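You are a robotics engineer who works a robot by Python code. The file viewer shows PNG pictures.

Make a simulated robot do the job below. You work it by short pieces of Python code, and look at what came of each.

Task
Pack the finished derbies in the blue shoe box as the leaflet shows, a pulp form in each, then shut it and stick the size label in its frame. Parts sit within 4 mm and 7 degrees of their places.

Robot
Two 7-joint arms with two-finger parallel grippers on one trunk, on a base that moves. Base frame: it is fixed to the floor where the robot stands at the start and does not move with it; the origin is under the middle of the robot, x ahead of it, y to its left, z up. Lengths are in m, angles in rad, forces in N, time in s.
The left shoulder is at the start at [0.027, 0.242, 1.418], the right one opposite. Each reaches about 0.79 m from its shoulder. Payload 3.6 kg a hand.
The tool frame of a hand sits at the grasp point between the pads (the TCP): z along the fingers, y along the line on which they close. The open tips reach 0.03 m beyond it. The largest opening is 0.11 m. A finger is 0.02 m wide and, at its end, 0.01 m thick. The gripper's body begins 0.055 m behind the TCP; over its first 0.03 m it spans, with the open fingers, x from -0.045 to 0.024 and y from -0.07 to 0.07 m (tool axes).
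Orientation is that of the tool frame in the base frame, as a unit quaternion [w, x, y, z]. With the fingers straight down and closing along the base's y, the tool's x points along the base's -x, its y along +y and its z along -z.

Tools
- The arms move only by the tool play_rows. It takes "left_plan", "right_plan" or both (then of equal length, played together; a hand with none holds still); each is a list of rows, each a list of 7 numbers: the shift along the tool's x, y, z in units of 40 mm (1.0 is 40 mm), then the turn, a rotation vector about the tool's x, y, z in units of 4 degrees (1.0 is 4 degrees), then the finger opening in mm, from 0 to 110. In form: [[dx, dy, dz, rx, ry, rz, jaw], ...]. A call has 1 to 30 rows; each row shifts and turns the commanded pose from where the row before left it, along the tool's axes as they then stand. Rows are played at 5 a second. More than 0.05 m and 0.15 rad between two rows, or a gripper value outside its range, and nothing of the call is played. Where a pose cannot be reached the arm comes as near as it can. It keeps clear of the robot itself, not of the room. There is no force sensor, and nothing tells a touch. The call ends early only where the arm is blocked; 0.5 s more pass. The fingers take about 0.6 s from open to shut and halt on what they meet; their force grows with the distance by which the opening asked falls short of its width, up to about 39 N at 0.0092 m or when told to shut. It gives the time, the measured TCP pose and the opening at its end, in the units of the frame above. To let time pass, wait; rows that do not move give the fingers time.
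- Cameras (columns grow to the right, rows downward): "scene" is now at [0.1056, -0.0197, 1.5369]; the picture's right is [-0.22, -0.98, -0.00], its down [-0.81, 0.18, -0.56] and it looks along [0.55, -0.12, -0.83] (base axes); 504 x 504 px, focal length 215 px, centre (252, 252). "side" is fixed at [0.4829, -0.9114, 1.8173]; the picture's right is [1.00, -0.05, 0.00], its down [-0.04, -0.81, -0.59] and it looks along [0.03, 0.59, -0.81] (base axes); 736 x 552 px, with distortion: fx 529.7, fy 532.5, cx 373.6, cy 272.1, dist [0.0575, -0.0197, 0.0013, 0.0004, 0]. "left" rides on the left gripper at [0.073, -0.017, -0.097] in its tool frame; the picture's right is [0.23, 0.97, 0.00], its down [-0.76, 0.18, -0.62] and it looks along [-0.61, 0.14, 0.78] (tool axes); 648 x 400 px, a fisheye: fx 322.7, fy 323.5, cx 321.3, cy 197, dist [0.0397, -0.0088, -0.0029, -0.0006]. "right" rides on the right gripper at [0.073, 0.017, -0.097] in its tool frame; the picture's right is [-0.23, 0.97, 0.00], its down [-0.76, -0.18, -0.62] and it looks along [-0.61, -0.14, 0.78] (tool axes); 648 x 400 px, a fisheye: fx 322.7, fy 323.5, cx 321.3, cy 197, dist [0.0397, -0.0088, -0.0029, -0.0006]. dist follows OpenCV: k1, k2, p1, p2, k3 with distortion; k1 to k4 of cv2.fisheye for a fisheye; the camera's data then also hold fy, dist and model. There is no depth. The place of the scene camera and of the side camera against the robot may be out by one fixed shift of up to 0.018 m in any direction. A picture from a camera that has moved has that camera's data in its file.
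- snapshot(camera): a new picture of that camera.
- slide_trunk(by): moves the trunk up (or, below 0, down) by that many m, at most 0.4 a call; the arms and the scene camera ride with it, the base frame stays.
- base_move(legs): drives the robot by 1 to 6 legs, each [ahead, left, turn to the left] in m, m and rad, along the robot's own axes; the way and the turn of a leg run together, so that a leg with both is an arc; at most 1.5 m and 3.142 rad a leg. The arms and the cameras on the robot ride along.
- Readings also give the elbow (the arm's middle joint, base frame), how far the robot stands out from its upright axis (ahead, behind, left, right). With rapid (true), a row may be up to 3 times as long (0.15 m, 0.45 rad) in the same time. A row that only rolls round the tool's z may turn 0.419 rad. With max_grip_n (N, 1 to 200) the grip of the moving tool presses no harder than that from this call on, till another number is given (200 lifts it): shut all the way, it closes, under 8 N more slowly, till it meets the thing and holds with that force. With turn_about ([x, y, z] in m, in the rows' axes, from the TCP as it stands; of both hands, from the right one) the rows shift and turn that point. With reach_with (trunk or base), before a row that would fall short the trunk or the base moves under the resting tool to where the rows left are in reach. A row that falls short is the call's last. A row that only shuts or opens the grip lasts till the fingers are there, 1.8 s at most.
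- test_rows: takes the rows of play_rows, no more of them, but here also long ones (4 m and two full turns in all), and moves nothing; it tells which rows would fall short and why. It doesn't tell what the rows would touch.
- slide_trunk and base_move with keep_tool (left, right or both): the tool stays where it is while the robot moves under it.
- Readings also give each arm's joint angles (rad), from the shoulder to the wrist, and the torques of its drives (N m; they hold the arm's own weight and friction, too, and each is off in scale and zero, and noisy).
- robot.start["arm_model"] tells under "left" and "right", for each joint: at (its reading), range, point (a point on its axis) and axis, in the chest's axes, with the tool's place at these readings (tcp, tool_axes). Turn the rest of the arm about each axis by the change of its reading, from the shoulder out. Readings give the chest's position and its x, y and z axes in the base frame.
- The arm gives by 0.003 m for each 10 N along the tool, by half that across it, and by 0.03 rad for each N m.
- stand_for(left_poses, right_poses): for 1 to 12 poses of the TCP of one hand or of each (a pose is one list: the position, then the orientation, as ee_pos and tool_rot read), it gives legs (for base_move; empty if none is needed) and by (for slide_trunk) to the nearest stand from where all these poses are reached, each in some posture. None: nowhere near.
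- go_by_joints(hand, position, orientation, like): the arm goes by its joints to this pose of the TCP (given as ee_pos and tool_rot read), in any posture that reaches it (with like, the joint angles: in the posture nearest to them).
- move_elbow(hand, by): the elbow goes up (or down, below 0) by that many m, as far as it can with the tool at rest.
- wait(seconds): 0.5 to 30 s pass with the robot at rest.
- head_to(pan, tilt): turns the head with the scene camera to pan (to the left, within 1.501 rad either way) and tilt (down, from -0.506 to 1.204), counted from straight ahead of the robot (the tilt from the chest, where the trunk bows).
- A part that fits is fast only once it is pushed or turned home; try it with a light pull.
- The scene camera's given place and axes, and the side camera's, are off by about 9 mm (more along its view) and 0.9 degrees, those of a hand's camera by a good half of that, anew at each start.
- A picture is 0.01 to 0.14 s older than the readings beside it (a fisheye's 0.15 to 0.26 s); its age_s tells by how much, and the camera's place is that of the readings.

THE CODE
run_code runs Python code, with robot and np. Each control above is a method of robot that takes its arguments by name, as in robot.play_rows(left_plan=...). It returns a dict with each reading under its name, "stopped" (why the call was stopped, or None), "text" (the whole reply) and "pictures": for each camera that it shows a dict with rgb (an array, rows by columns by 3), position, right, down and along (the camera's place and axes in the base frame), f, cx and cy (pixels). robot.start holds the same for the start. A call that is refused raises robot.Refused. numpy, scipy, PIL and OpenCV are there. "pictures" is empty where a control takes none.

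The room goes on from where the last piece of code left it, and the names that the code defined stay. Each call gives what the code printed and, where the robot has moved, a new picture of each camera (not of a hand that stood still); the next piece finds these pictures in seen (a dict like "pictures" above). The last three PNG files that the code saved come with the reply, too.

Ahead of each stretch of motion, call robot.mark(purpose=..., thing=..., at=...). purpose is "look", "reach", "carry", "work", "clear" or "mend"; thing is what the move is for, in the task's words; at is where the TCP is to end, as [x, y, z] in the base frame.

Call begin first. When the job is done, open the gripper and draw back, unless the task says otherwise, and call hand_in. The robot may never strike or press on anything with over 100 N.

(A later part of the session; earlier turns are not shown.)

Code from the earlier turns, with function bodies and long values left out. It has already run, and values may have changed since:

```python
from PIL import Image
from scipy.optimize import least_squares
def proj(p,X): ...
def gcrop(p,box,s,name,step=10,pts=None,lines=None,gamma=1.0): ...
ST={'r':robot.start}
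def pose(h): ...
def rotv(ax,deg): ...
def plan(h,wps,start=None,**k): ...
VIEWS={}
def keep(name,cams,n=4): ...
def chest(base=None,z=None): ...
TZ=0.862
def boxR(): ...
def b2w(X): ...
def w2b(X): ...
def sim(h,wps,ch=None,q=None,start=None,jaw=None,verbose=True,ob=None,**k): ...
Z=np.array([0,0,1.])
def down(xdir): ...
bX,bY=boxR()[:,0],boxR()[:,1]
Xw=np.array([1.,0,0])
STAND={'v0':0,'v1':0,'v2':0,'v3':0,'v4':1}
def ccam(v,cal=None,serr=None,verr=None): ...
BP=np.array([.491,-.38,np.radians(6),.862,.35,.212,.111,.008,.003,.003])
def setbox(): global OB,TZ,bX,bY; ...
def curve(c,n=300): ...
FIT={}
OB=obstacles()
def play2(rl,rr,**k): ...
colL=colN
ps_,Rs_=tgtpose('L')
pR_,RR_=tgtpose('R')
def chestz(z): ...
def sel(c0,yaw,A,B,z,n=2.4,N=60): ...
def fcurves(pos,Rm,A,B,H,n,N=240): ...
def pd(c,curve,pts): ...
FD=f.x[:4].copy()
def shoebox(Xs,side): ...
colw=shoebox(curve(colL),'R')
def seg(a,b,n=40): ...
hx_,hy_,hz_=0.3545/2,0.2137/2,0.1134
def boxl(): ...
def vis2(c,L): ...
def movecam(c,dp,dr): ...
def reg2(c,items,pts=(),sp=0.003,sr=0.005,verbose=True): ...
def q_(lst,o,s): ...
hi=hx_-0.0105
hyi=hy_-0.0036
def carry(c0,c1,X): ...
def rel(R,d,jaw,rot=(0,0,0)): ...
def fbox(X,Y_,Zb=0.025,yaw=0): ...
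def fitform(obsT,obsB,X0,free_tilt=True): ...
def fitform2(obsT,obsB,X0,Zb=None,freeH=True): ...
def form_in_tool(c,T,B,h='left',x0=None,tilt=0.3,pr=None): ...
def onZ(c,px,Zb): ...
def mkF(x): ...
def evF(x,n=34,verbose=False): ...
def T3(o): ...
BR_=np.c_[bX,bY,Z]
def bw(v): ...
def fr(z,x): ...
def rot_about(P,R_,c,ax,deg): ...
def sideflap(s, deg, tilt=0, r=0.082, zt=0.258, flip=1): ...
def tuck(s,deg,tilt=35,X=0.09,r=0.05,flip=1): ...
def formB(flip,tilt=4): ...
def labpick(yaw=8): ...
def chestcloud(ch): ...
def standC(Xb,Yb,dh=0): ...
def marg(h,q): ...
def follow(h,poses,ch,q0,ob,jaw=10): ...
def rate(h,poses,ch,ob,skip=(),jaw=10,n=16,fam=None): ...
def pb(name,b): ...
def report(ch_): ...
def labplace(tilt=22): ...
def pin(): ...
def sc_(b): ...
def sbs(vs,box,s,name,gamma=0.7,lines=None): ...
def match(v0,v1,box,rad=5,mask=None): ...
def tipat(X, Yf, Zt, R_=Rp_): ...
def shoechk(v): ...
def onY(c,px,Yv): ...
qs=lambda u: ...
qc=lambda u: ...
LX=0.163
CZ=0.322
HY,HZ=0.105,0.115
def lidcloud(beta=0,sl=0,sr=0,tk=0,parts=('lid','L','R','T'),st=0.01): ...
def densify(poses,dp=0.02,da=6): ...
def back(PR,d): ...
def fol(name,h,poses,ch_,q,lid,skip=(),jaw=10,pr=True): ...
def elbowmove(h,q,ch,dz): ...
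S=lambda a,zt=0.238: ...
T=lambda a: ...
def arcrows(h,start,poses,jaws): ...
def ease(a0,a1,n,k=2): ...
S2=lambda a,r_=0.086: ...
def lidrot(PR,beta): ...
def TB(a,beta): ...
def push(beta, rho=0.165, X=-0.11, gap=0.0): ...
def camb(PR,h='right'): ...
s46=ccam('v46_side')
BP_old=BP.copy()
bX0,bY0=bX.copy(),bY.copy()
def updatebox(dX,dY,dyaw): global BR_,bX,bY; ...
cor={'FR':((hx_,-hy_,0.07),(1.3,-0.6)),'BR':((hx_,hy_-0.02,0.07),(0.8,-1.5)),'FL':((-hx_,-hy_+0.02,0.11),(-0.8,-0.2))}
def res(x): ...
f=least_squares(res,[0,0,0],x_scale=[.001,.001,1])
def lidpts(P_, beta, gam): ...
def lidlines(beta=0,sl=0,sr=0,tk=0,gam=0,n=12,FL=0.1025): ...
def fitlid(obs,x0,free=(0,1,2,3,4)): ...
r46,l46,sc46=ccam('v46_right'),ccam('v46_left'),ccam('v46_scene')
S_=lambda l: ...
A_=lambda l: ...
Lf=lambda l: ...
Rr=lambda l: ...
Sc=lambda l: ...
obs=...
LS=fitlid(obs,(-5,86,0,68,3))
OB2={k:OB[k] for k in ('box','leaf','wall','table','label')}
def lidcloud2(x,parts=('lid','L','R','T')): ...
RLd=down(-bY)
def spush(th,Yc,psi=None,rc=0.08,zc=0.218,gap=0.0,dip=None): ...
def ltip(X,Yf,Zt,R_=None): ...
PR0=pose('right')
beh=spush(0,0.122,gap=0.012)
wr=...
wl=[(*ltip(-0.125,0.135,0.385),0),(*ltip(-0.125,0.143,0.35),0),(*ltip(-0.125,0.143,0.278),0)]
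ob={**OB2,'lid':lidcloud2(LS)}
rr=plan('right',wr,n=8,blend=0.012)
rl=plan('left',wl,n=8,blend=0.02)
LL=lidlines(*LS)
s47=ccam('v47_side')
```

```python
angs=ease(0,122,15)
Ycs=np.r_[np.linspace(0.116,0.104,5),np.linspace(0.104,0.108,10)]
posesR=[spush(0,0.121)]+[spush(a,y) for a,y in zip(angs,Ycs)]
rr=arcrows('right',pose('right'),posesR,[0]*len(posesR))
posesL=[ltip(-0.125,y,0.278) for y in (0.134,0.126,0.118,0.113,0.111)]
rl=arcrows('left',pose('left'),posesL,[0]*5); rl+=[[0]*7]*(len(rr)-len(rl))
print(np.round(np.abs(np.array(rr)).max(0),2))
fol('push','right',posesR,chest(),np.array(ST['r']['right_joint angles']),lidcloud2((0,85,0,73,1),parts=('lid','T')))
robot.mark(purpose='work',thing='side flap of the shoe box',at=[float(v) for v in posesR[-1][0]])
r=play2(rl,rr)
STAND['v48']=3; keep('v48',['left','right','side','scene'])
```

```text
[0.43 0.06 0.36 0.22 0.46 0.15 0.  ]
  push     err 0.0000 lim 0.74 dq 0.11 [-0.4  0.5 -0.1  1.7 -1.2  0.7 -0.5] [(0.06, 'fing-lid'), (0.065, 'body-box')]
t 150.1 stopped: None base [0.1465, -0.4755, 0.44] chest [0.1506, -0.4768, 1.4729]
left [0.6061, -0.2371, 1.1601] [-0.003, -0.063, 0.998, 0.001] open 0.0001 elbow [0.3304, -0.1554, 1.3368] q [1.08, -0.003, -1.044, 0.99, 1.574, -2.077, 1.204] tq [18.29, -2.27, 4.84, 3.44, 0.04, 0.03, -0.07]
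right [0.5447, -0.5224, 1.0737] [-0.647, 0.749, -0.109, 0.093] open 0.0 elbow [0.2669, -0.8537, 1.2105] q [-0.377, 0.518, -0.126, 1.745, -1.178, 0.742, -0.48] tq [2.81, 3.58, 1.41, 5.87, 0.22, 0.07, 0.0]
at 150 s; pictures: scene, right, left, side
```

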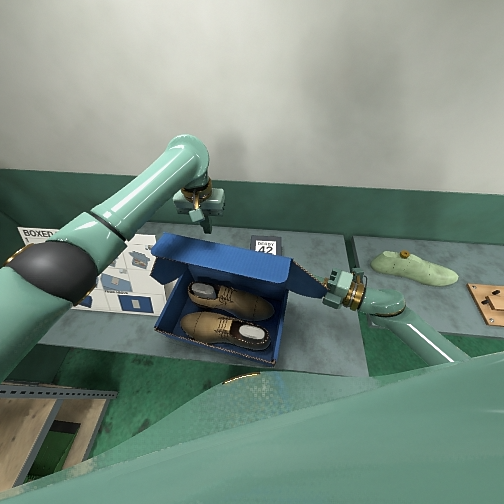

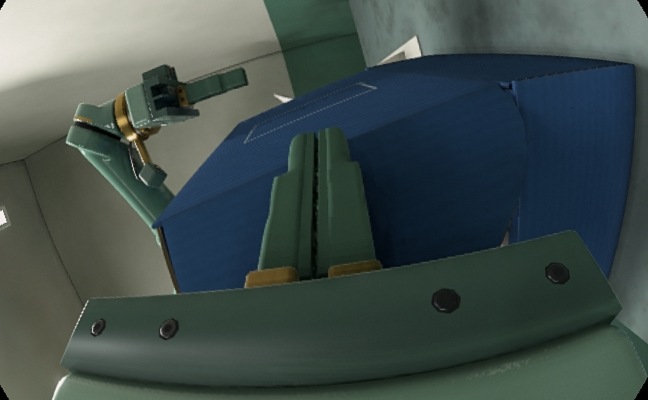

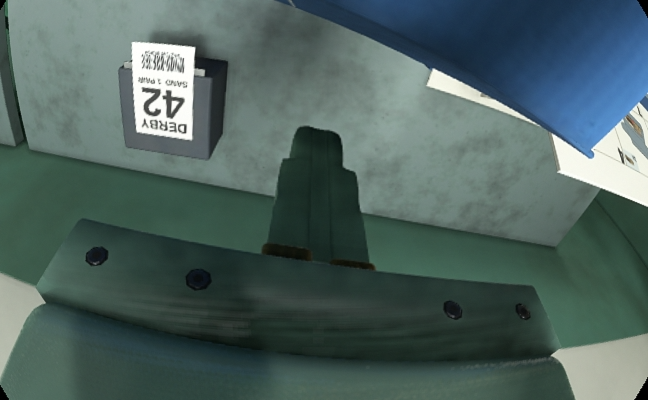

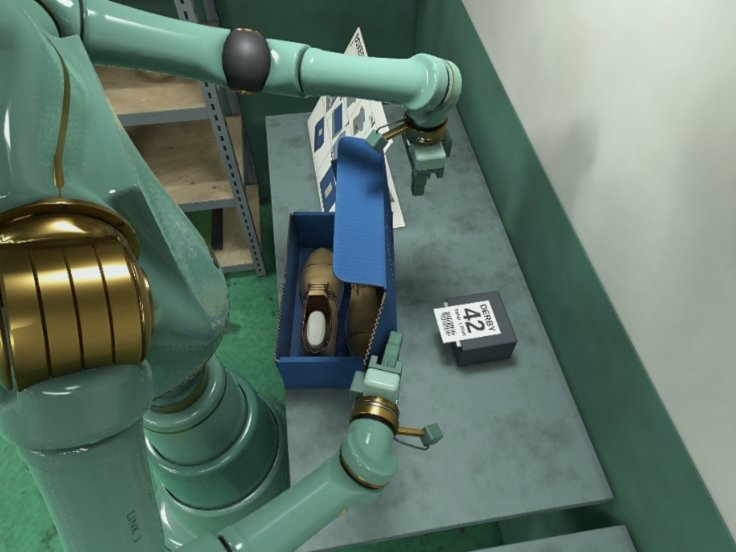

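```python
s48,sc48,r48,l48=[ccam('v48_'+k) for k in ('side','scene','right','left')]
sbs(['v47_side','v48_side'],(260,10,470,440),3,'a.png',gamma=0.7)
gcrop(sc48,(120,215,350,380),6,'b.png',gamma=0.6)
gcrop(r48,(440,40,648,300),5,'c.png',gamma=0.45)
```

```text
at 150 s; pictures: a.png, b.png, c.png
```

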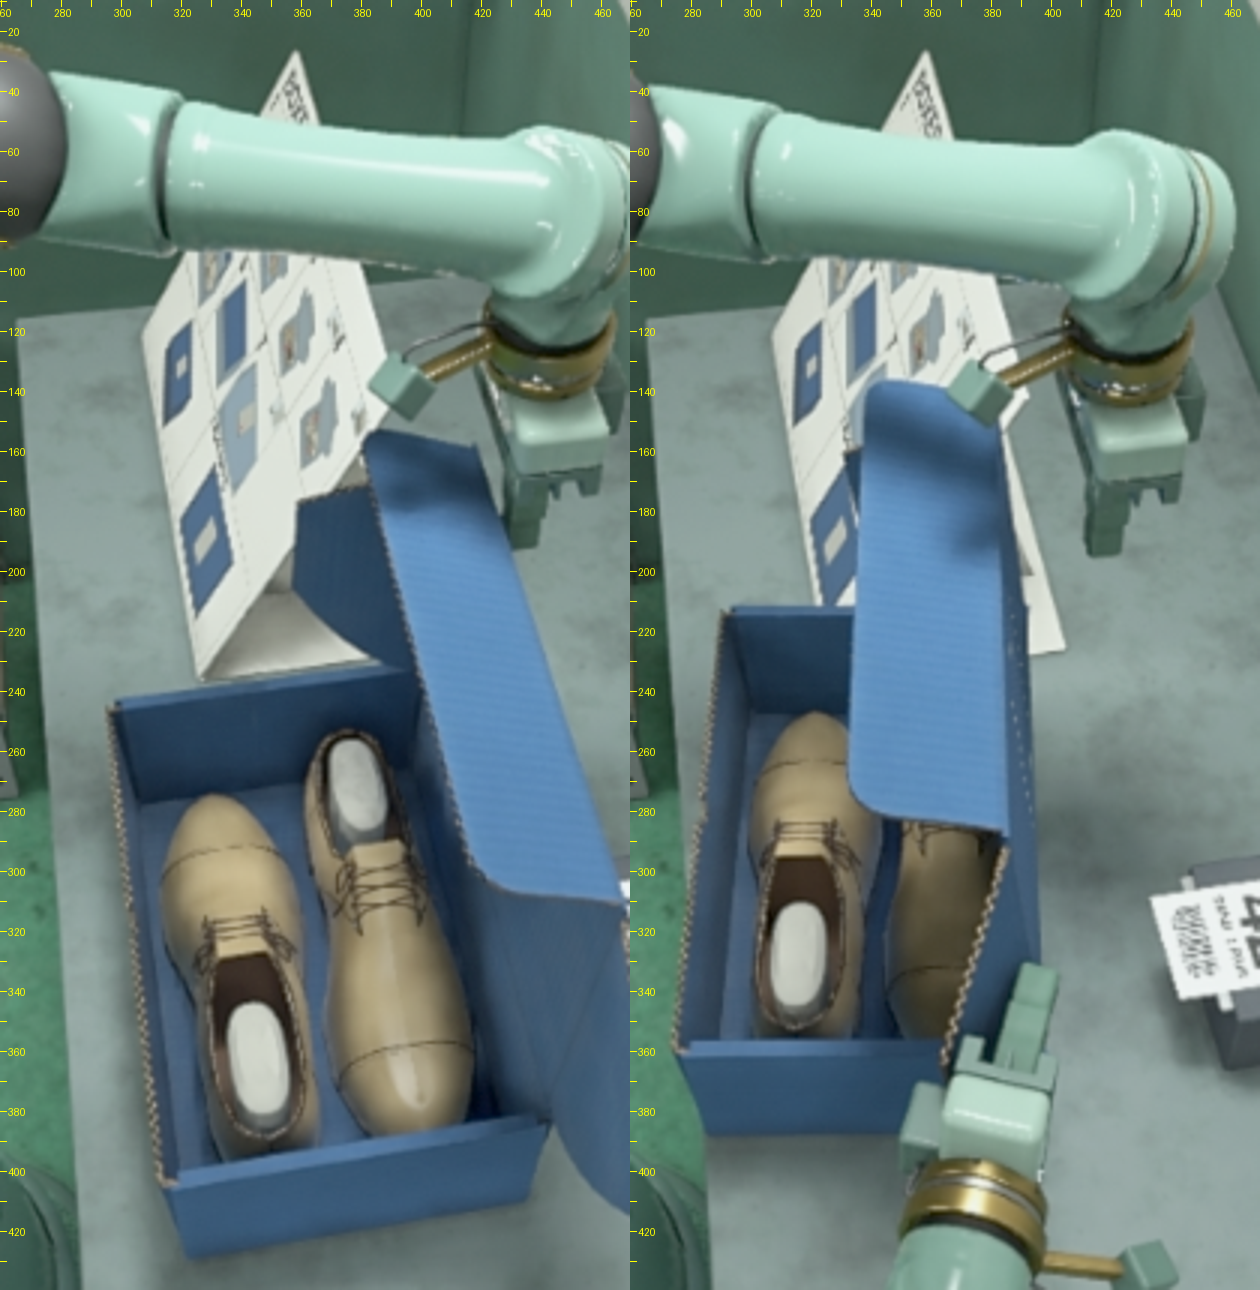

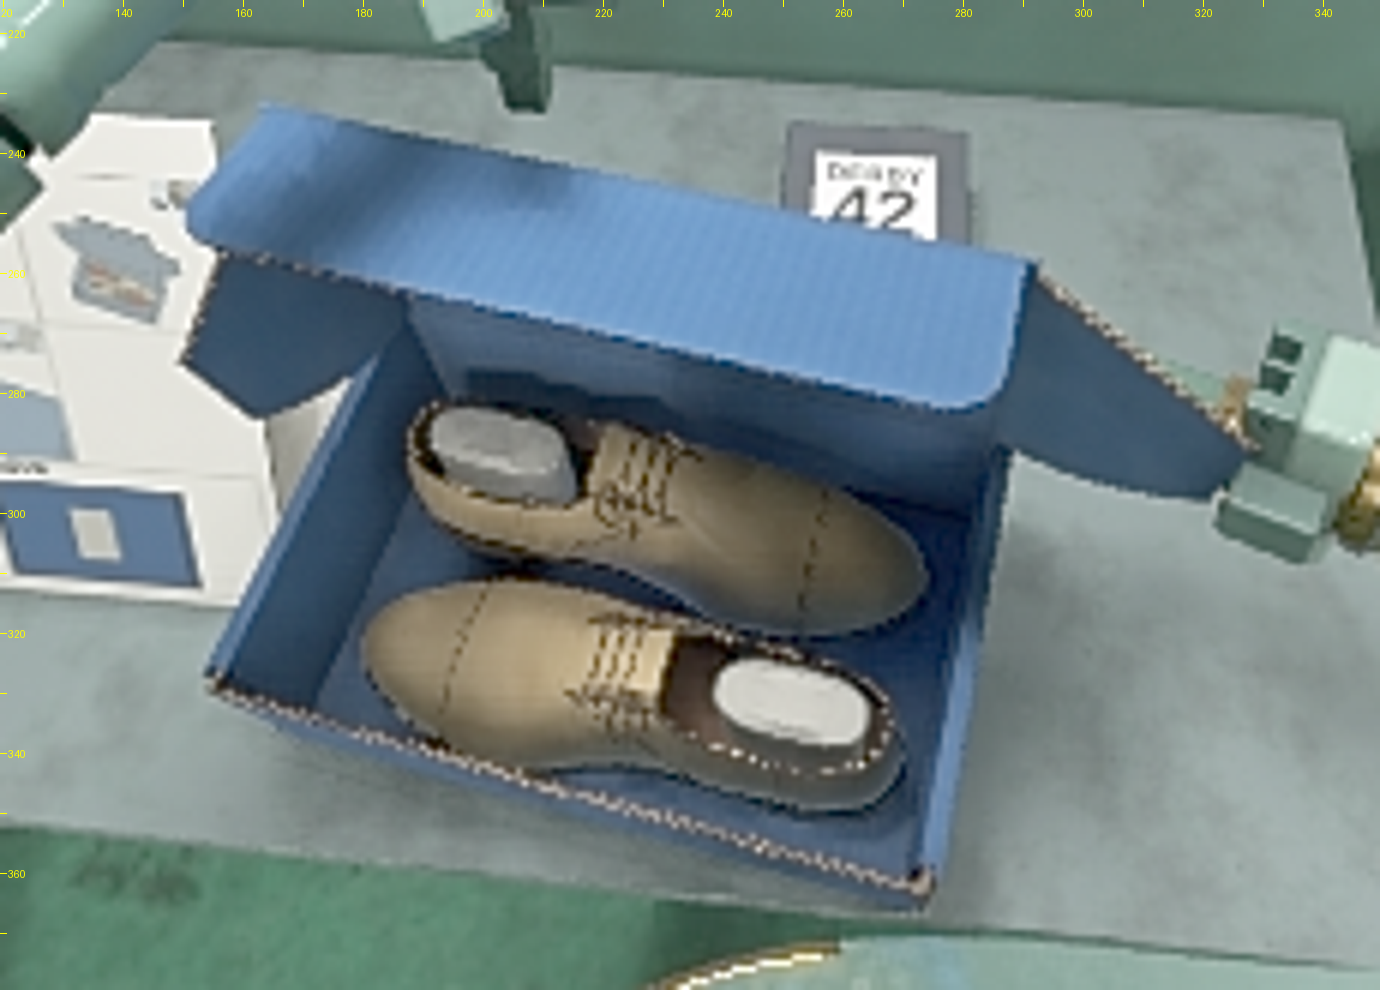

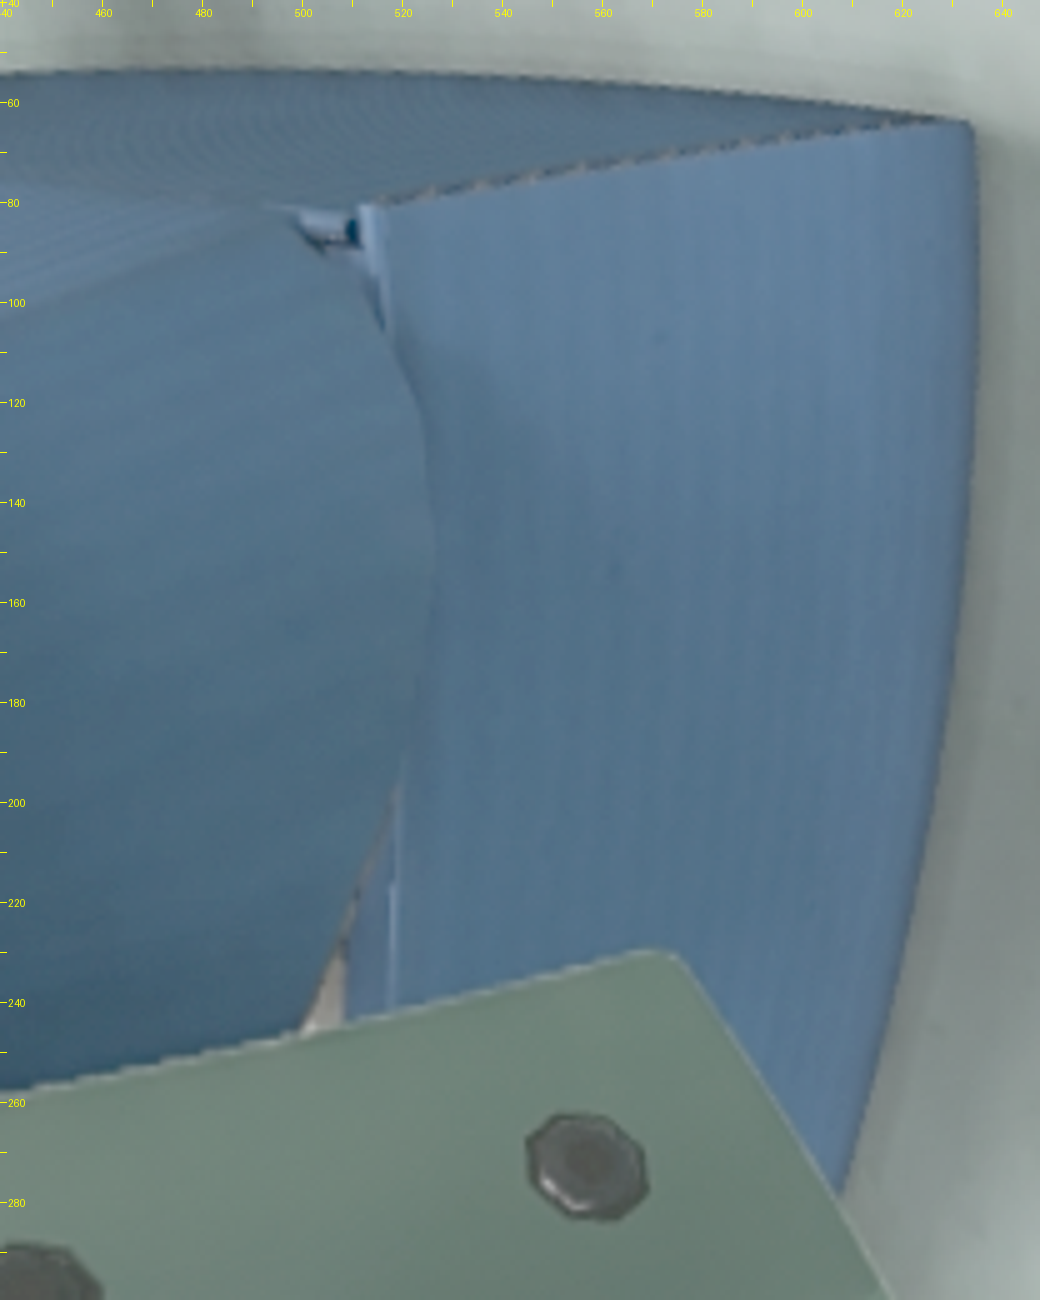

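```python
gcrop(s48,(265,195,410,400),6,'a.png',gamma=0.6)
print([ (nm,match('v47_side','v48_side',bx,rad=3)) for nm,bx in (('leaf top',(345,20,375,45)),('leaf left',(300,105,335,170)),('leaf low',(312,160,330,205)))])
gcrop(l48,(380,0,648,230),4.5,'b.png',gamma=0.6)
gcrop(r48,(130,20,460,300),3.6,'c.png',gamma=0.5)
```

```text
[('leaf top', (array([0., 0.]), 0.998)), ('leaf left', (array([-0.1, -0.1]), 0.918)), ('leaf low', (array([0., 0.]), 1.0))]
at 150 s; pictures: a.png, b.png, c.png
```

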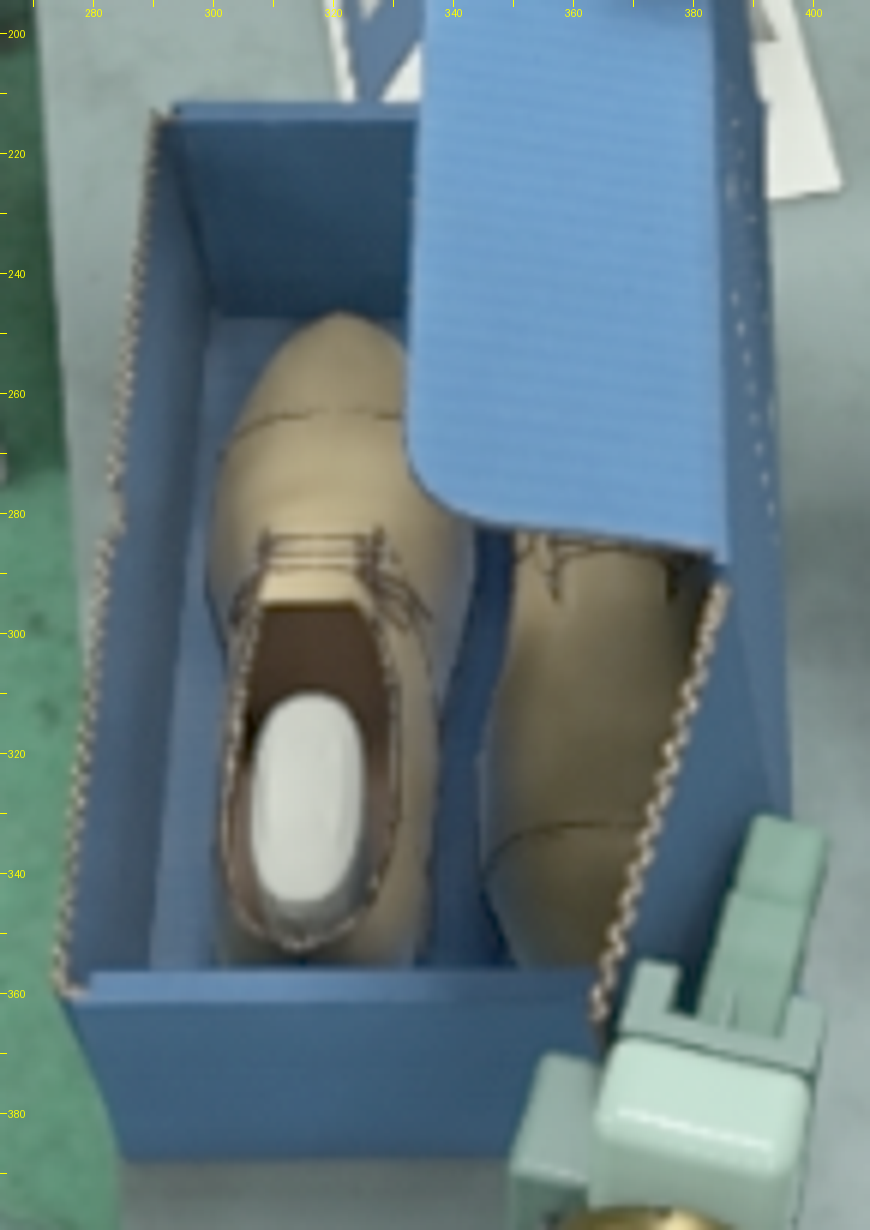

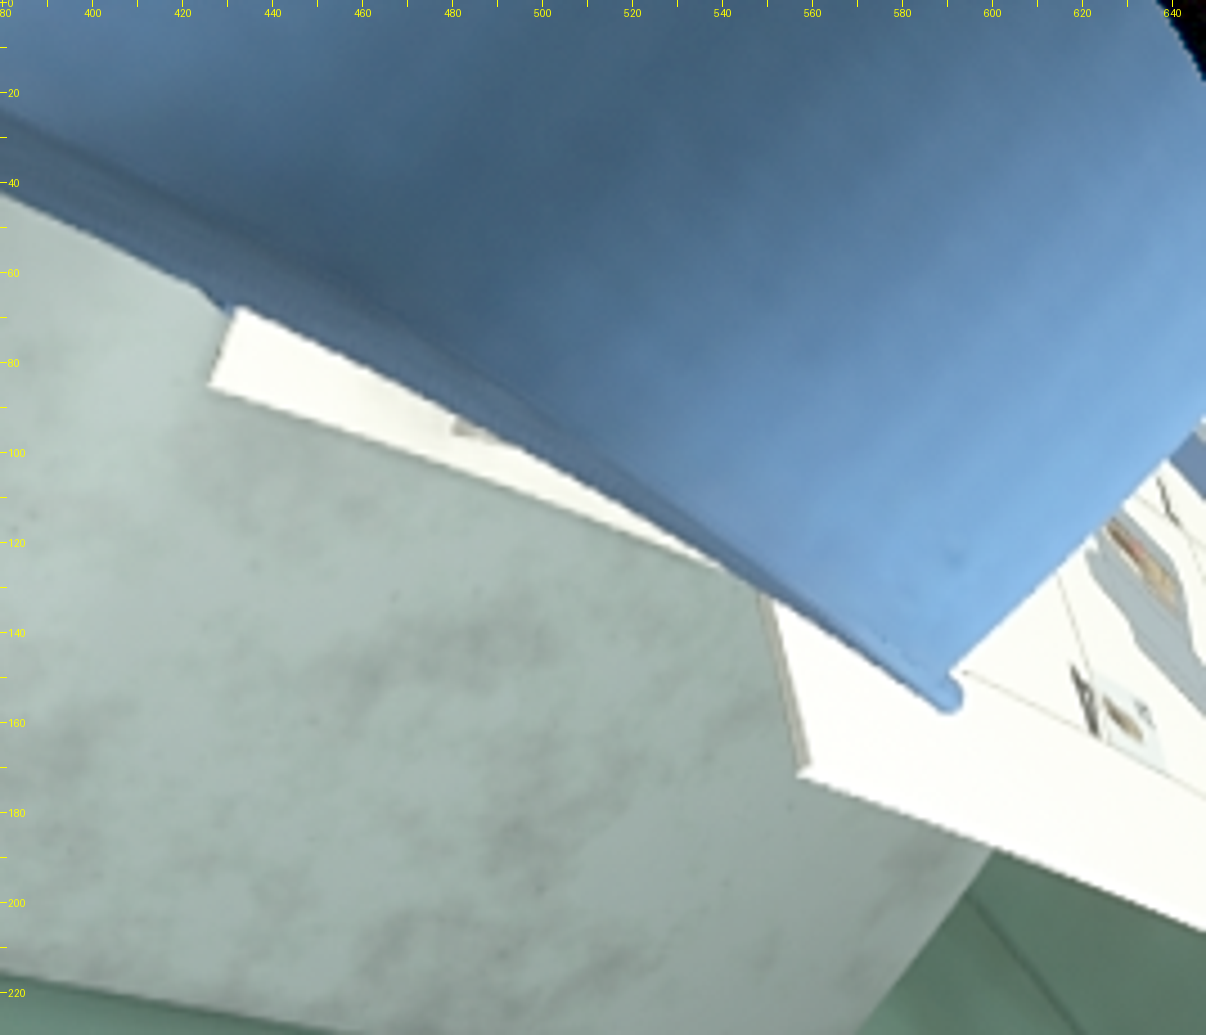

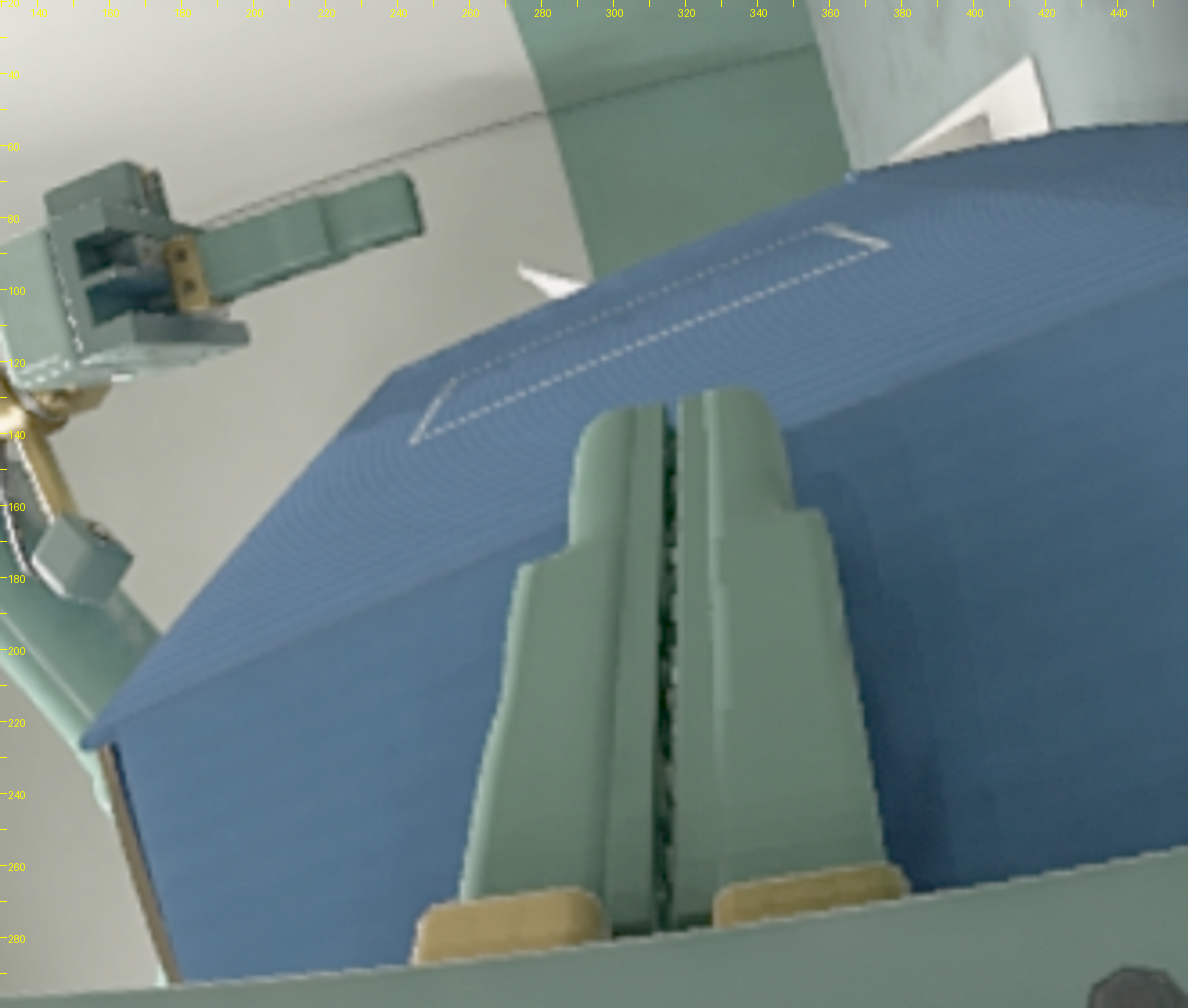

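```python
BP_46=BP.copy()
def setBP(x,y,yaw):
    global BR_,bX,bY
    BP[0],BP[1],BP[2]=x,y,yaw; setbox()
    bX=b2w(np.array([1.,0,0]))-b2w(np.zeros(3)); bY=b2w(np.array([0,1.,0]))-b2w(np.zeros(3)); BR_=np.c_[bX,bY,Z]
def fitbox(items):
    def res(x):
        setBP(*x); o=[]
        for c,e,px,w in items:
            px=np.array(px,float).reshape(-1,2)
            if len(e)==2: o.append(w*pd(c,seg(*e),px))
            else: o.append(w*(np.asarray(proj(c,b2w(np.array(e,float)))).ravel()-px[0]))
        return np.concatenate(o)
    f=least_squares(res,BP[:3].copy(),x_scale=[.001,.001,.01]); setBP(*f.x)
    d=f.x[:2]-BP_old[:2]
    print('box',np.round(f.x[:2],4),round(np.degrees(f.x[2]),2),'from start: dX,dY',np.round([d@bX0[:2],d@bY0[:2]],4),'dyaw',round(np.degrees(f.x[2]-BP_old[2]),2),'res',np.round(f.fun,1))
setBP(0.45,-0.31,-0.05)
Sa=lambda l: q_(l,(265,195),6); Sc=lambda l: q_(l,(120,215),6); Ra=lambda l: q_(l,(440,40),5); Rb2=lambda l: q_(l,(130,20),3.6)
fitbox([(s48,((hx_,-hy_,hz_),(hx_,hy_,hz_)),Sa([(100,1003),(560,1001)]),1),(s48,((hi,-hy_,hz_),(hi,hy_,hz_)),Sa([(100,972),(560,969)]),1),
(s48,((hx_,-hy_,0),(hx_,hy_,0)),Sa([(130,1161),(490,1160)]),1),(s48,(hx_,-hy_,0),Sa([(122,1161)]),1),
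(s48,((-hx_,-hy_,hz_),(-hx_,hy_,hz_)),Sa([(185,102),(410,101)]),1),(s48,((-hi,-hyi,0.003),(hi,-hyi,0.003)),Sa([(207,325),(180,640),(152,950)]),1),
(s48,(-hx_,-hy_,hz_),Sa([(170,102)]),0.5),(r48,(hx_,hy_,0),Ra([(973,122)]),0.3),(r48,(hx_,hy_,hz_),Ra([(378,205)]),0.3),
(sc48,(hx_,-hy_,0),Sc([(928,910)]),1),(sc48,(hx_,hy_,hz_),Sc([(1014,452)]),1),(sc48,((-hx_,-hy_,hz_),(-hx_,hy_,hz_)),Sc([(222,645),(340,395)]),1)])
obs=[(s48,'Rtop',Sa([(718,600),(660,800),(600,1000)]),1),(s48,'Ttop',Sa([(423,20),(413,250),(407,420)]),1),(s48,('Tcr',-1),Sa([(720,552)]),0.7),
(sc48,('Ltip',0),Sc([(184,362)]),1.2),(sc48,('Ltip',-1),Sc([(262,418)]),1.2),(sc48,('Rtip',0),Sc([(1252,447)]),1.2),(sc48,'Ttop',Sc([(240,258),(560,330),(930,406)]),1.2),(sc48,'Tcr',Sc([(280,108),(650,183),(1010,258)]),0.8),
(r48,('Rcr',-1),Rb2([(88,742)]),0.3),(r48,'Rcr',Rb2([(300,635),(560,530),(900,385),(1150,285)]),0.3),(r48,'Rtop',Rb2([(110,760),(172,975)]),0.3)]
LS=fitlid(obs,(6,75,25,73,0))
LL=lidlines(*LS); colw=np.array([b2w(v) for v in [[a,-b,c] for a,b,c in []]]) if False else colw
def shoew(Xs,side):
    x,y,yaw=FIT[side]; Xs=np.array(Xs,float).reshape(-1,3)
    old=(pR_+(Xs*[1,-1,1])@RR_.T) if side=='R' else (ps_+Xs@Rs_.T)
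    bo=(old-np.r_[BP_old[:2],TZ])@np.c_[bX0,bY0,Z]
    return b2w(np.zeros(3))+bo@BR_.T
def contents():
    L=[shoew(curve(colL),'R'),shoew(curve(colL),'L')]
    for s in (1,-1): L.append(b2w(np.zeros(3))+(sel((s*0.0947,-s*0.0477),0,FD[0],FD[1],0.09,FD[3]))@BR_.T)
    return L
gcrop(s48,(265,120,440,400),4.6,'a.png',gamma=0.6,lines=vis2(s48,list(LL.values())+boxl()+contents()))
gcrop(sc48,(120,215,350,380),6,'b.png',gamma=0.6,lines=vis2(sc48,list(LL.values())+boxl()+contents()))
```

```text
box [ 0.4586 -0.3061] -1.99 from start: dX,dY [-0.0743 -0.0345] dyaw -8.47 res [ 0.   0.8  0.3  0.8 -0.2  0.5  0.4  0.2 -0.5 -0.4  0.1  0.   0.2 -0.4
  0.3  0.3  0.9  0.9  1.4 -0.5 -0.7  0.4 -2.6 -0.3 -1.1]
beta,sl,sr,tk,gam [ 6.8 83.5 21.7 74.5  0.4] res [ 0.7  0.4  0.4 -0.4 -0.2 -0.3  0.5 -1.2  0.7 -0.1 -0.8  0.2 -0.2 -0.8
  0.   0.5 -0.4  0.1  0.4  0.9  0.6 -1.2  0.2 -0.1  0.7  1.3  3.7  4.6]
at 150 s; pictures: a.png, b.png
```

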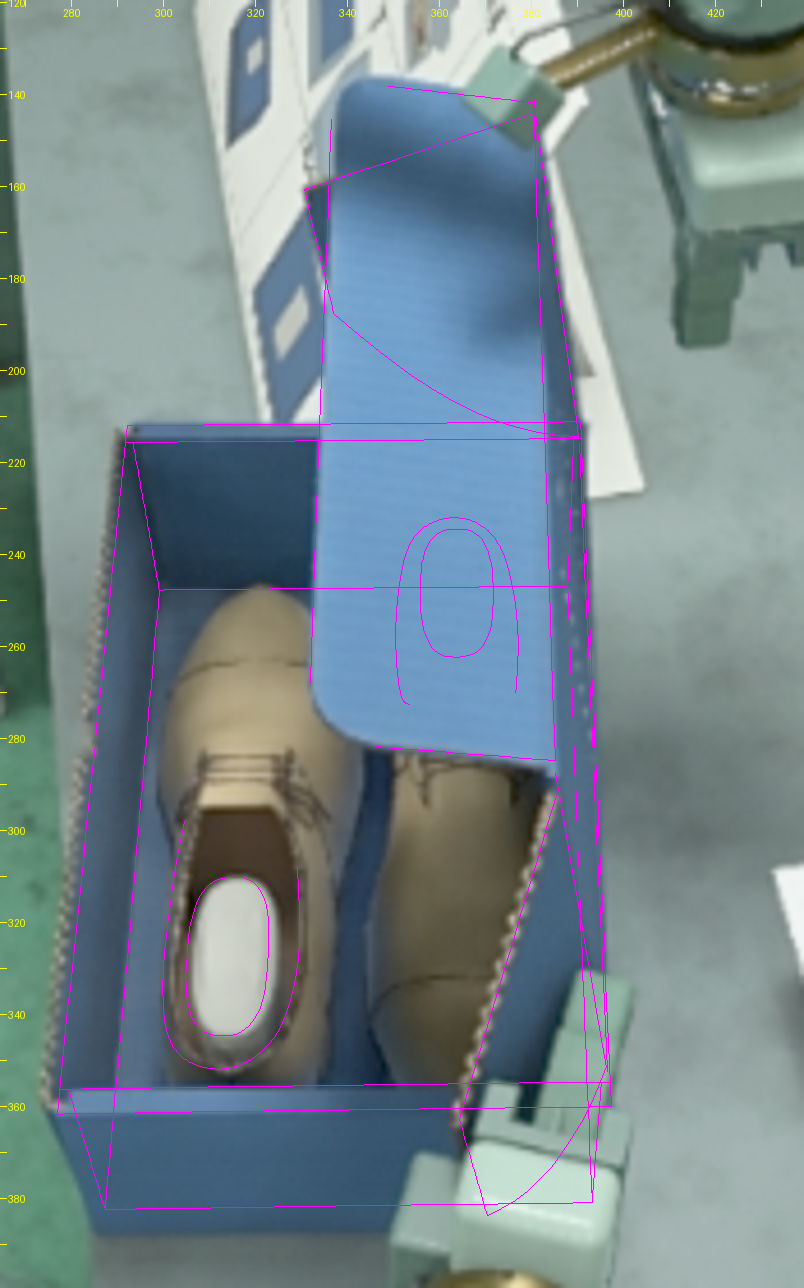

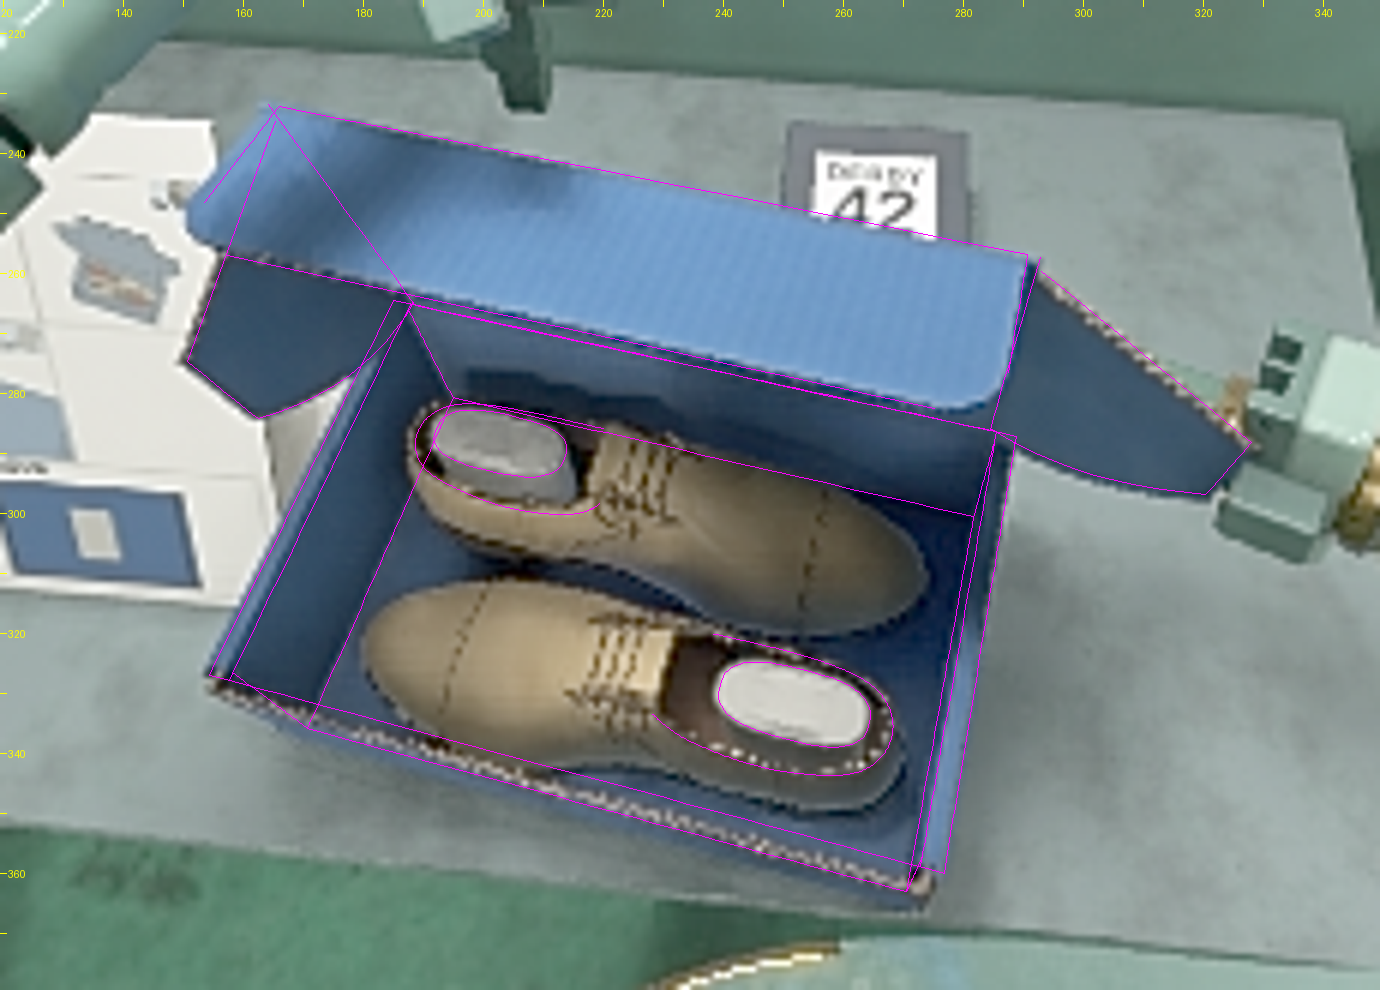

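```python
BP_48=BP.copy(); LS48=LS.copy()
def boxcloud():
    P_=[]
    for z in np.linspace(0.01,hz_,8):
        for x in np.linspace(-hx_,hx_,30): P_+=[[x,-hy_,z],[x,hy_,z]]
        for y in np.linspace(-hy_,hy_,20): P_+=[[-hx_,y,z],[hx_,y,z]]
    return b2w(np.zeros(3))+np.array(P_)@BR_.T
def rfork(th,tilt,flip,rt=0.072,zt=0.235,lag=0,beta=0):
    zd=bw([-np.sin(np.radians(tilt)),0,-np.cos(np.radians(tilt))]); R_=fr(zd,flip*bX)
    tip=b2w(np.array([LX+rt,0.105,zt])); c=tip-0.015*zd
    P_,R_=rot_about(tip-0.03*zd,R_,c,Z,lag)
    return lidrot(rot_about(P_,R_,b2w(np.array([LX,0.105,0.2])),Z,-th),beta)
for nm,bp in (('home',(BP_old[0]-0.012,BP_old[1]+0.012,BP_old[2])),('here',BP_48[:3])):
    setBP(*bp); OB2['box']=boxcloud()
    for z in (1.473,1.56):
        ch_=chestz(z)
        for tilt in (45,60,75):
            for fl in (1,-1):
                b=rate('right',[rfork(a,tilt,fl,beta=2) for a in np.linspace(10,135,16)],ch_,{**OB2,'lid':lidcloud2((2,84,0,74,0),parts=('lid','T','L'))},fam=1,n=12,jaw=6)
                if b is not None and b[0]>0.0: pb(f'{nm} {z} t{tilt} {fl}',b)
setBP(*BP_48[:3]); OB2['box']=boxcloud()
```

```text
home 1.473 t75 1 sc 0.021 err 0.0001 lim 0.10 dq 0.26 wrist-chest 0.012 [ 1.3  1.1 -2.5  1.5  0.5  1.1 -0.1] [ 0.2 -0.  -0.9  1.4  0.8  2.7 -2.6]
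home 1.56 t45 1 sc 0.016 err 0.0001 lim 0.20 dq 0.29 body-lid -0.003 [ 0.5  1.2 -1.4  1.6 -0.9  0.4  1.4] [ 0.2  0.1 -0.9  1.5  0.4 -2.4  2.8]
home 1.56 t45 -1 sc 0.029 err 0.0001 lim 0.44 dq 0.29 body-lid -0.001 [ 0.5  1.2 -1.4  1.6 -0.9  0.4 -1.7] [ 0.2  0.1 -0.9  1.5  0.4 -2.4 -0.3]
home 1.56 t60 1 sc 0.040 err 0.0001 lim 0.22 dq 0.33 body-lid 0.018 [ 1.1  1.1 -2.3  1.4  0.5  0.8 -0. ] [ 0.4  0.1 -1.2  1.3  1.5  2.6 -2.2]
home 1.56 t75 1 sc 0.047 err 0.0001 lim 0.28 dq 0.22 fore-chest 0.019 [ 0.8  1.  -2.1  1.1  0.4  1.3 -0.1] [ 0.3 -0.1 -1.   1.   1.2  2.4 -2. ]
here 1.56 t45 1 sc 0.006 err 0.0001 lim 0.09 dq 0.25 body-lid -0.003 [ 1.2  1.1 -2.3  1.9  2.1  0.4 -1.2] [ 0.8  0.  -1.6  1.3  2.3  2.8 -1.7]
here 1.56 t45 -1 sc 0.008 err 0.0001 lim 0.09 dq 0.25 body-lid -0.001 [ 1.2  1.1 -2.3  1.9  2.1  0.4  1.9] [ 0.8  0.  -1.6  1.3  2.3  2.8  1.4]
here 1.56 t60 1 sc 0.015 err 0.0001 lim 0.15 dq 0.33 fore-chest 0.001 [ 0.9  1.1 -2.1  1.7  1.2  0.6 -0.6] [ 0.3 -0.2 -1.   1.   1.3  2.7 -2.1]
here 1.56 t60 -1 sc 0.015 err 0.0001 lim 0.15 dq 0.33 fore-chest 0.001 [ 0.9  1.1 -2.1  1.7  1.2  0.6  2.6] [ 0.3 -0.2 -1.   1.   1.3  2.7  1. ]
at 150 s; pictures: none, as the robot has not moved
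```

```python
def rfork2(th,az,tilt,flip,rp=0.088,zt=0.232,jaw=7,beta=0):
    # hand at azimuth az, flap at th; the outer pad's far edge (toward the wrist) touches the flap's outer face or tip
    zd=bw([-np.sin(np.radians(tilt)),0,-np.cos(np.radians(tilt))]); R_=rotv(Z,-az)@fr(zd,flip*bX)
    t=np.radians(th); a=np.radians(az)
    rad=bw([np.cos(t),-np.sin(t),0]); n=bw([-np.sin(t),-np.cos(t),0]); na=bw([-np.sin(a),-np.cos(a),0])
    tipc=b2w(np.array([LX,0.105,zt]))+rad*(rp-0.016)
    if th-az>0.1:  # pad's near edge (its tip) touches first
        tipc=tipc-n*0.0018+na*(jaw/2000)
    return lidrot((tipc-0.03*R_[:,2],R_),beta)
setBP(BP_old[0]-0.008,BP_old[1]+0.012,BP_old[2]); OB2['box']=boxcloud()
for z in (1.473,1.53,1.59):
    ch_=chestz(z)
    for tilt in (40,50,60,72):
      for azm in (85,100):
        for fl in (1,-1):
            poses=[rfork2(a,min(a,azm),tilt,fl,jaw=7+max(0,a-azm)*0.6,beta=2) for a in np.linspace(15,131,15)]
            b=rate('right',poses,ch_,{**OB2,'lid':lidcloud2((3,84,0,74,0),parts=('lid','T','L'))},fam=None,n=10,jaw=20)
            if b is not None and b[0]>0.03: pb(f'{z} t{tilt} a{azm} {fl}',b)
setBP(*BP_48[:3]); OB2['box']=boxcloud()
```

```text
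1.53 t40 a85 1 sc 0.035 err 0.0001 lim 0.32 dq 0.77 body-lid 0.006 [ 0.6  1.3 -1.4  1.8  1.7 -0.3 -0.8] [-0.1  0.3 -0.7  2.   0.  -1.6  1.5]
1.53 t40 a100 1 sc 0.032 err 0.0001 lim 0.32 dq 0.77 body-lid 0.002 [ 0.6  1.3 -1.4  1.8  1.7 -0.3 -0.8] [-0.1  0.1 -0.6  1.9 -0.1 -1.7  1.6]
1.53 t50 a85 1 sc 0.052 err 0.0001 lim 0.38 dq 0.23 body-lid 0.023 [ 0.4  1.3 -1.2  1.7 -0.6  0.3  1.3] [-0.1  0.4 -0.8  2.  -0.2 -1.5  1.7]
1.53 t50 a85 -1 sc 0.059 err 0.0001 lim 0.38 dq 0.23 cam-lid 0.030 [ 0.4  1.3 -1.2  1.7 -0.6  0.3 -1.9] [-0.1  0.4 -0.8  2.  -0.2 -1.5 -1.5]
1.53 t50 a100 1 sc 0.048 err 0.0001 lim 0.38 dq 0.23 body-lid 0.018 [ 0.4  1.3 -1.2  1.7 -0.6  0.3  1.3] [-0.1  0.2 -0.7  1.9 -0.3 -1.7  1.8]
1.53 t50 a100 -1 sc 0.057 err 0.0001 lim 0.38 dq 0.23 wrist-chest 0.028 [ 0.4  1.3 -1.2  1.7 -0.6  0.3 -1.9] [-0.1  0.2 -0.7  1.9 -0.3 -1.7 -1.3]
1.53 t60 a85 1 sc 0.066 err 0.0001 lim 0.47 dq 0.47 wrist-chest 0.036 [-0.2  0.9 -0.2  1.6  2.3 -0.8 -1.4] [-0.2  0.3 -0.8  1.9  1.8  1.3 -2.1]
1.53 t60 a85 -1 sc 0.066 err 0.0000 lim 0.47 dq 0.49 wrist-chest 0.036 [-0.2  0.9 -0.2  1.6 -1.3  0.8 -1.9] [-0.2  0.3 -0.8  1.9 -0.6 -1.3 -1.4]
1.53 t60 a100 1 sc 0.059 err 0.0001 lim 0.47 dq 0.47 fore-chest 0.030 [-0.2  0.9 -0.2  1.6  2.3 -0.8 -1.4] [-0.2  0.1 -0.7  1.8  1.6  1.5 -2.1]
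1.53 t60 a100 -1 sc 0.059 err 0.0001 lim 0.47 dq 0.47 fore-chest 0.030 [-0.2  0.9 -0.2  1.6  2.3 -0.8  1.7] [-0.2  0.1 -0.7  1.8  1.6  1.5  1. ]
1.53 t72 a85 1 sc 0.057 err 0.0001 lim 0.18 dq 0.23 fing-lid 0.050 [ 1.1  1.  -2.4  1.4  0.7  1.1 -0.3] [ 0.4  0.5 -1.7  1.7  1.6  2.  -1.9]
1.53 t72 a85 -1 sc 0.057 err 0.0001 lim 0.18 dq 0.23 fing-lid 0.050 [ 1.1  1.  -2.4  1.4 -1.9 -1.1  0.4] [ 0.4  0.5 -1.6  1.7 -0.3 -1.9 -0.6]
1.53 t72 a100 1 sc 0.057 err 0.0001 lim 0.18 dq 0.23 fing-lid 0.045 [ 1.1  1.  -2.4  1.4  0.7  1.1 -0.3] [ 0.4  0.4 -1.5  1.6  1.5  2.3 -2. ]
1.53 t72 a100 -1 sc 0.057 err 0.0001 lim 0.18 dq 0.23 fing-lid 0.045 [ 1.1  1.  -2.4  1.4 -1.9 -1.1  0.4] [ 0.3  0.3 -1.4  1.6 -0.2 -2.1 -0.5]
1.59 t40 a85 1 sc 0.035 err 0.0001 lim 0.31 dq 0.82 body-lid 0.006 [ 0.5  1.1 -1.3  1.6  2.  -0.3 -1.1] [-0.3 -0.1 -0.3  1.8 -0.3 -1.1  1. ]
1.59 t50 a85 1 sc 0.052 err 0.0001 lim 0.37 dq 0.21 body-lid 0.023 [ 0.4  1.1 -1.2  1.5 -0.5  0.4  1. ] [-0.3 -0.  -0.4  1.7 -0.7 -0.9  1.2]
1.59 t50 a85 -1 sc 0.059 err 0.0001 lim 0.37 dq 0.21 cam-lid 0.030 [ 0.4  1.1 -1.2  1.5 -0.5  0.4 -2.2] [-0.3 -0.  -0.4  1.7 -0.7 -0.9 -1.9]
1.59 t50 a100 1 sc 0.031 err 0.0001 lim 0.13 dq 0.39 body-lid 0.018 [ 1.2  1.  -2.4  1.5  0.9  0.6 -0.2] [ 0.6  0.4 -1.7  1.6  2.2  2.  -1.7]
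1.59 t50 a100 -1 sc 0.042 err 0.0001 lim 0.13 dq 0.40 cam-lid 0.030 [ 1.2  1.  -2.4  1.5 -1.9 -0.6  0.1] [ 0.4  0.4 -1.4  1.6  0.2 -1.9 -0.6]
1.59 t60 a85 1 sc 0.069 err 0.0001 lim 0.43 dq 0.26 body-lid 0.039 [-0.1  0.8 -0.4  1.3 -1.2  0.9  1. ] [-0.3  0.  -0.5  1.6 -1.  -0.8  1.6]
1.59 t60 a85 -1 sc 0.069 err 0.0001 lim 0.43 dq 0.26 cam-lid 0.041 [-0.1  0.8 -0.4  1.3 -1.2  0.9 -2.1] [-0.3  0.  -0.5  1.6 -1.  -0.8 -1.5]
1.59 t60 a100 1 sc 0.058 err 0.0001 lim 0.24 dq 0.27 body-lid 0.035 [ 1.   1.  -2.3  1.3  0.8  0.9 -0.2] [ 0.4  0.4 -1.5  1.5  1.9  2.  -1.8]
1.59 t60 a100 -1 sc 0.063 err 0.0001 lim 0.24 dq 0.28 cam-lid 0.041 [ 1.   1.  -2.3  1.3 -1.9 -0.9  0.3] [ 0.2  0.3 -1.3  1.5 -0.1 -1.9 -0.6]
1.59 t72 a85 1 sc 0.069 err 0.0001 lim 0.36 dq 0.20 fing-lid 0.050 [ 0.8  0.9 -2.2  1.1  0.6  1.2 -0.2] [ 0.3  0.4 -1.5  1.4  1.6  1.8 -1.6]
1.59 t72 a85 -1 sc 0.069 err 0.0001 lim 0.36 dq 0.20 fing-lid 0.050 [ 0.8  0.9 -2.2  1.1 -1.9 -1.2  0.5] [ 0.2  0.4 -1.4  1.4 -0.5 -1.7 -0.6]
1.59 t72 a100 1 sc 0.069 err 0.0001 lim 0.36 dq 0.20 fing-lid 0.045 [ 0.8  0.9 -2.2  1.1  0.6  1.2 -0.2] [ 0.3  0.3 -1.4  1.3  1.6  2.  -1.7]
1.59 t72 a100 -1 sc 0.069 err 0.0001 lim 0.36 dq 0.20 fing-lid 0.045 [ 0.8  0.9 -2.2  1.1 -1.9 -1.2  0.5] [ 0.2  0.2 -1.3  1.3 -0.4 -1.9 -0.5]
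at 150 s; pictures: none, as the robot has not moved
```

```python
import inspect
STAND['v49']=3; keep('v49',['scene','side','left','right'])
a=VIEWS['v49_side']['rgb']; Image.fromarray(a).resize((1472,1104),Image.BICUBIC).save('side.png')
Image.fromarray(VIEWS['v49_scene']['rgb']).resize((1008,1008),Image.BICUBIC).save('scene.png')
Image.fromarray(np.vstack([VIEWS['v49_left']['rgb'],VIEWS['v49_right']['rgb']])).resize((972,1200),Image.BICUBIC).save('hands.png')
print(BP,BP_old,LS)
```

```text
[ 0.4586 -0.3061 -0.0347  0.8513  0.3545  0.2137  0.1134  0.0105  0.0036
  0.003 ] [ 0.5013 -0.376   0.1131  0.8513  0.3545  0.2137  0.1134  0.0105  0.0036
  0.003 ] [ 6.7923 83.4798 21.679  74.4852  0.3714]
at 150 s; pictures: side.png, scene.png, hands.png
```

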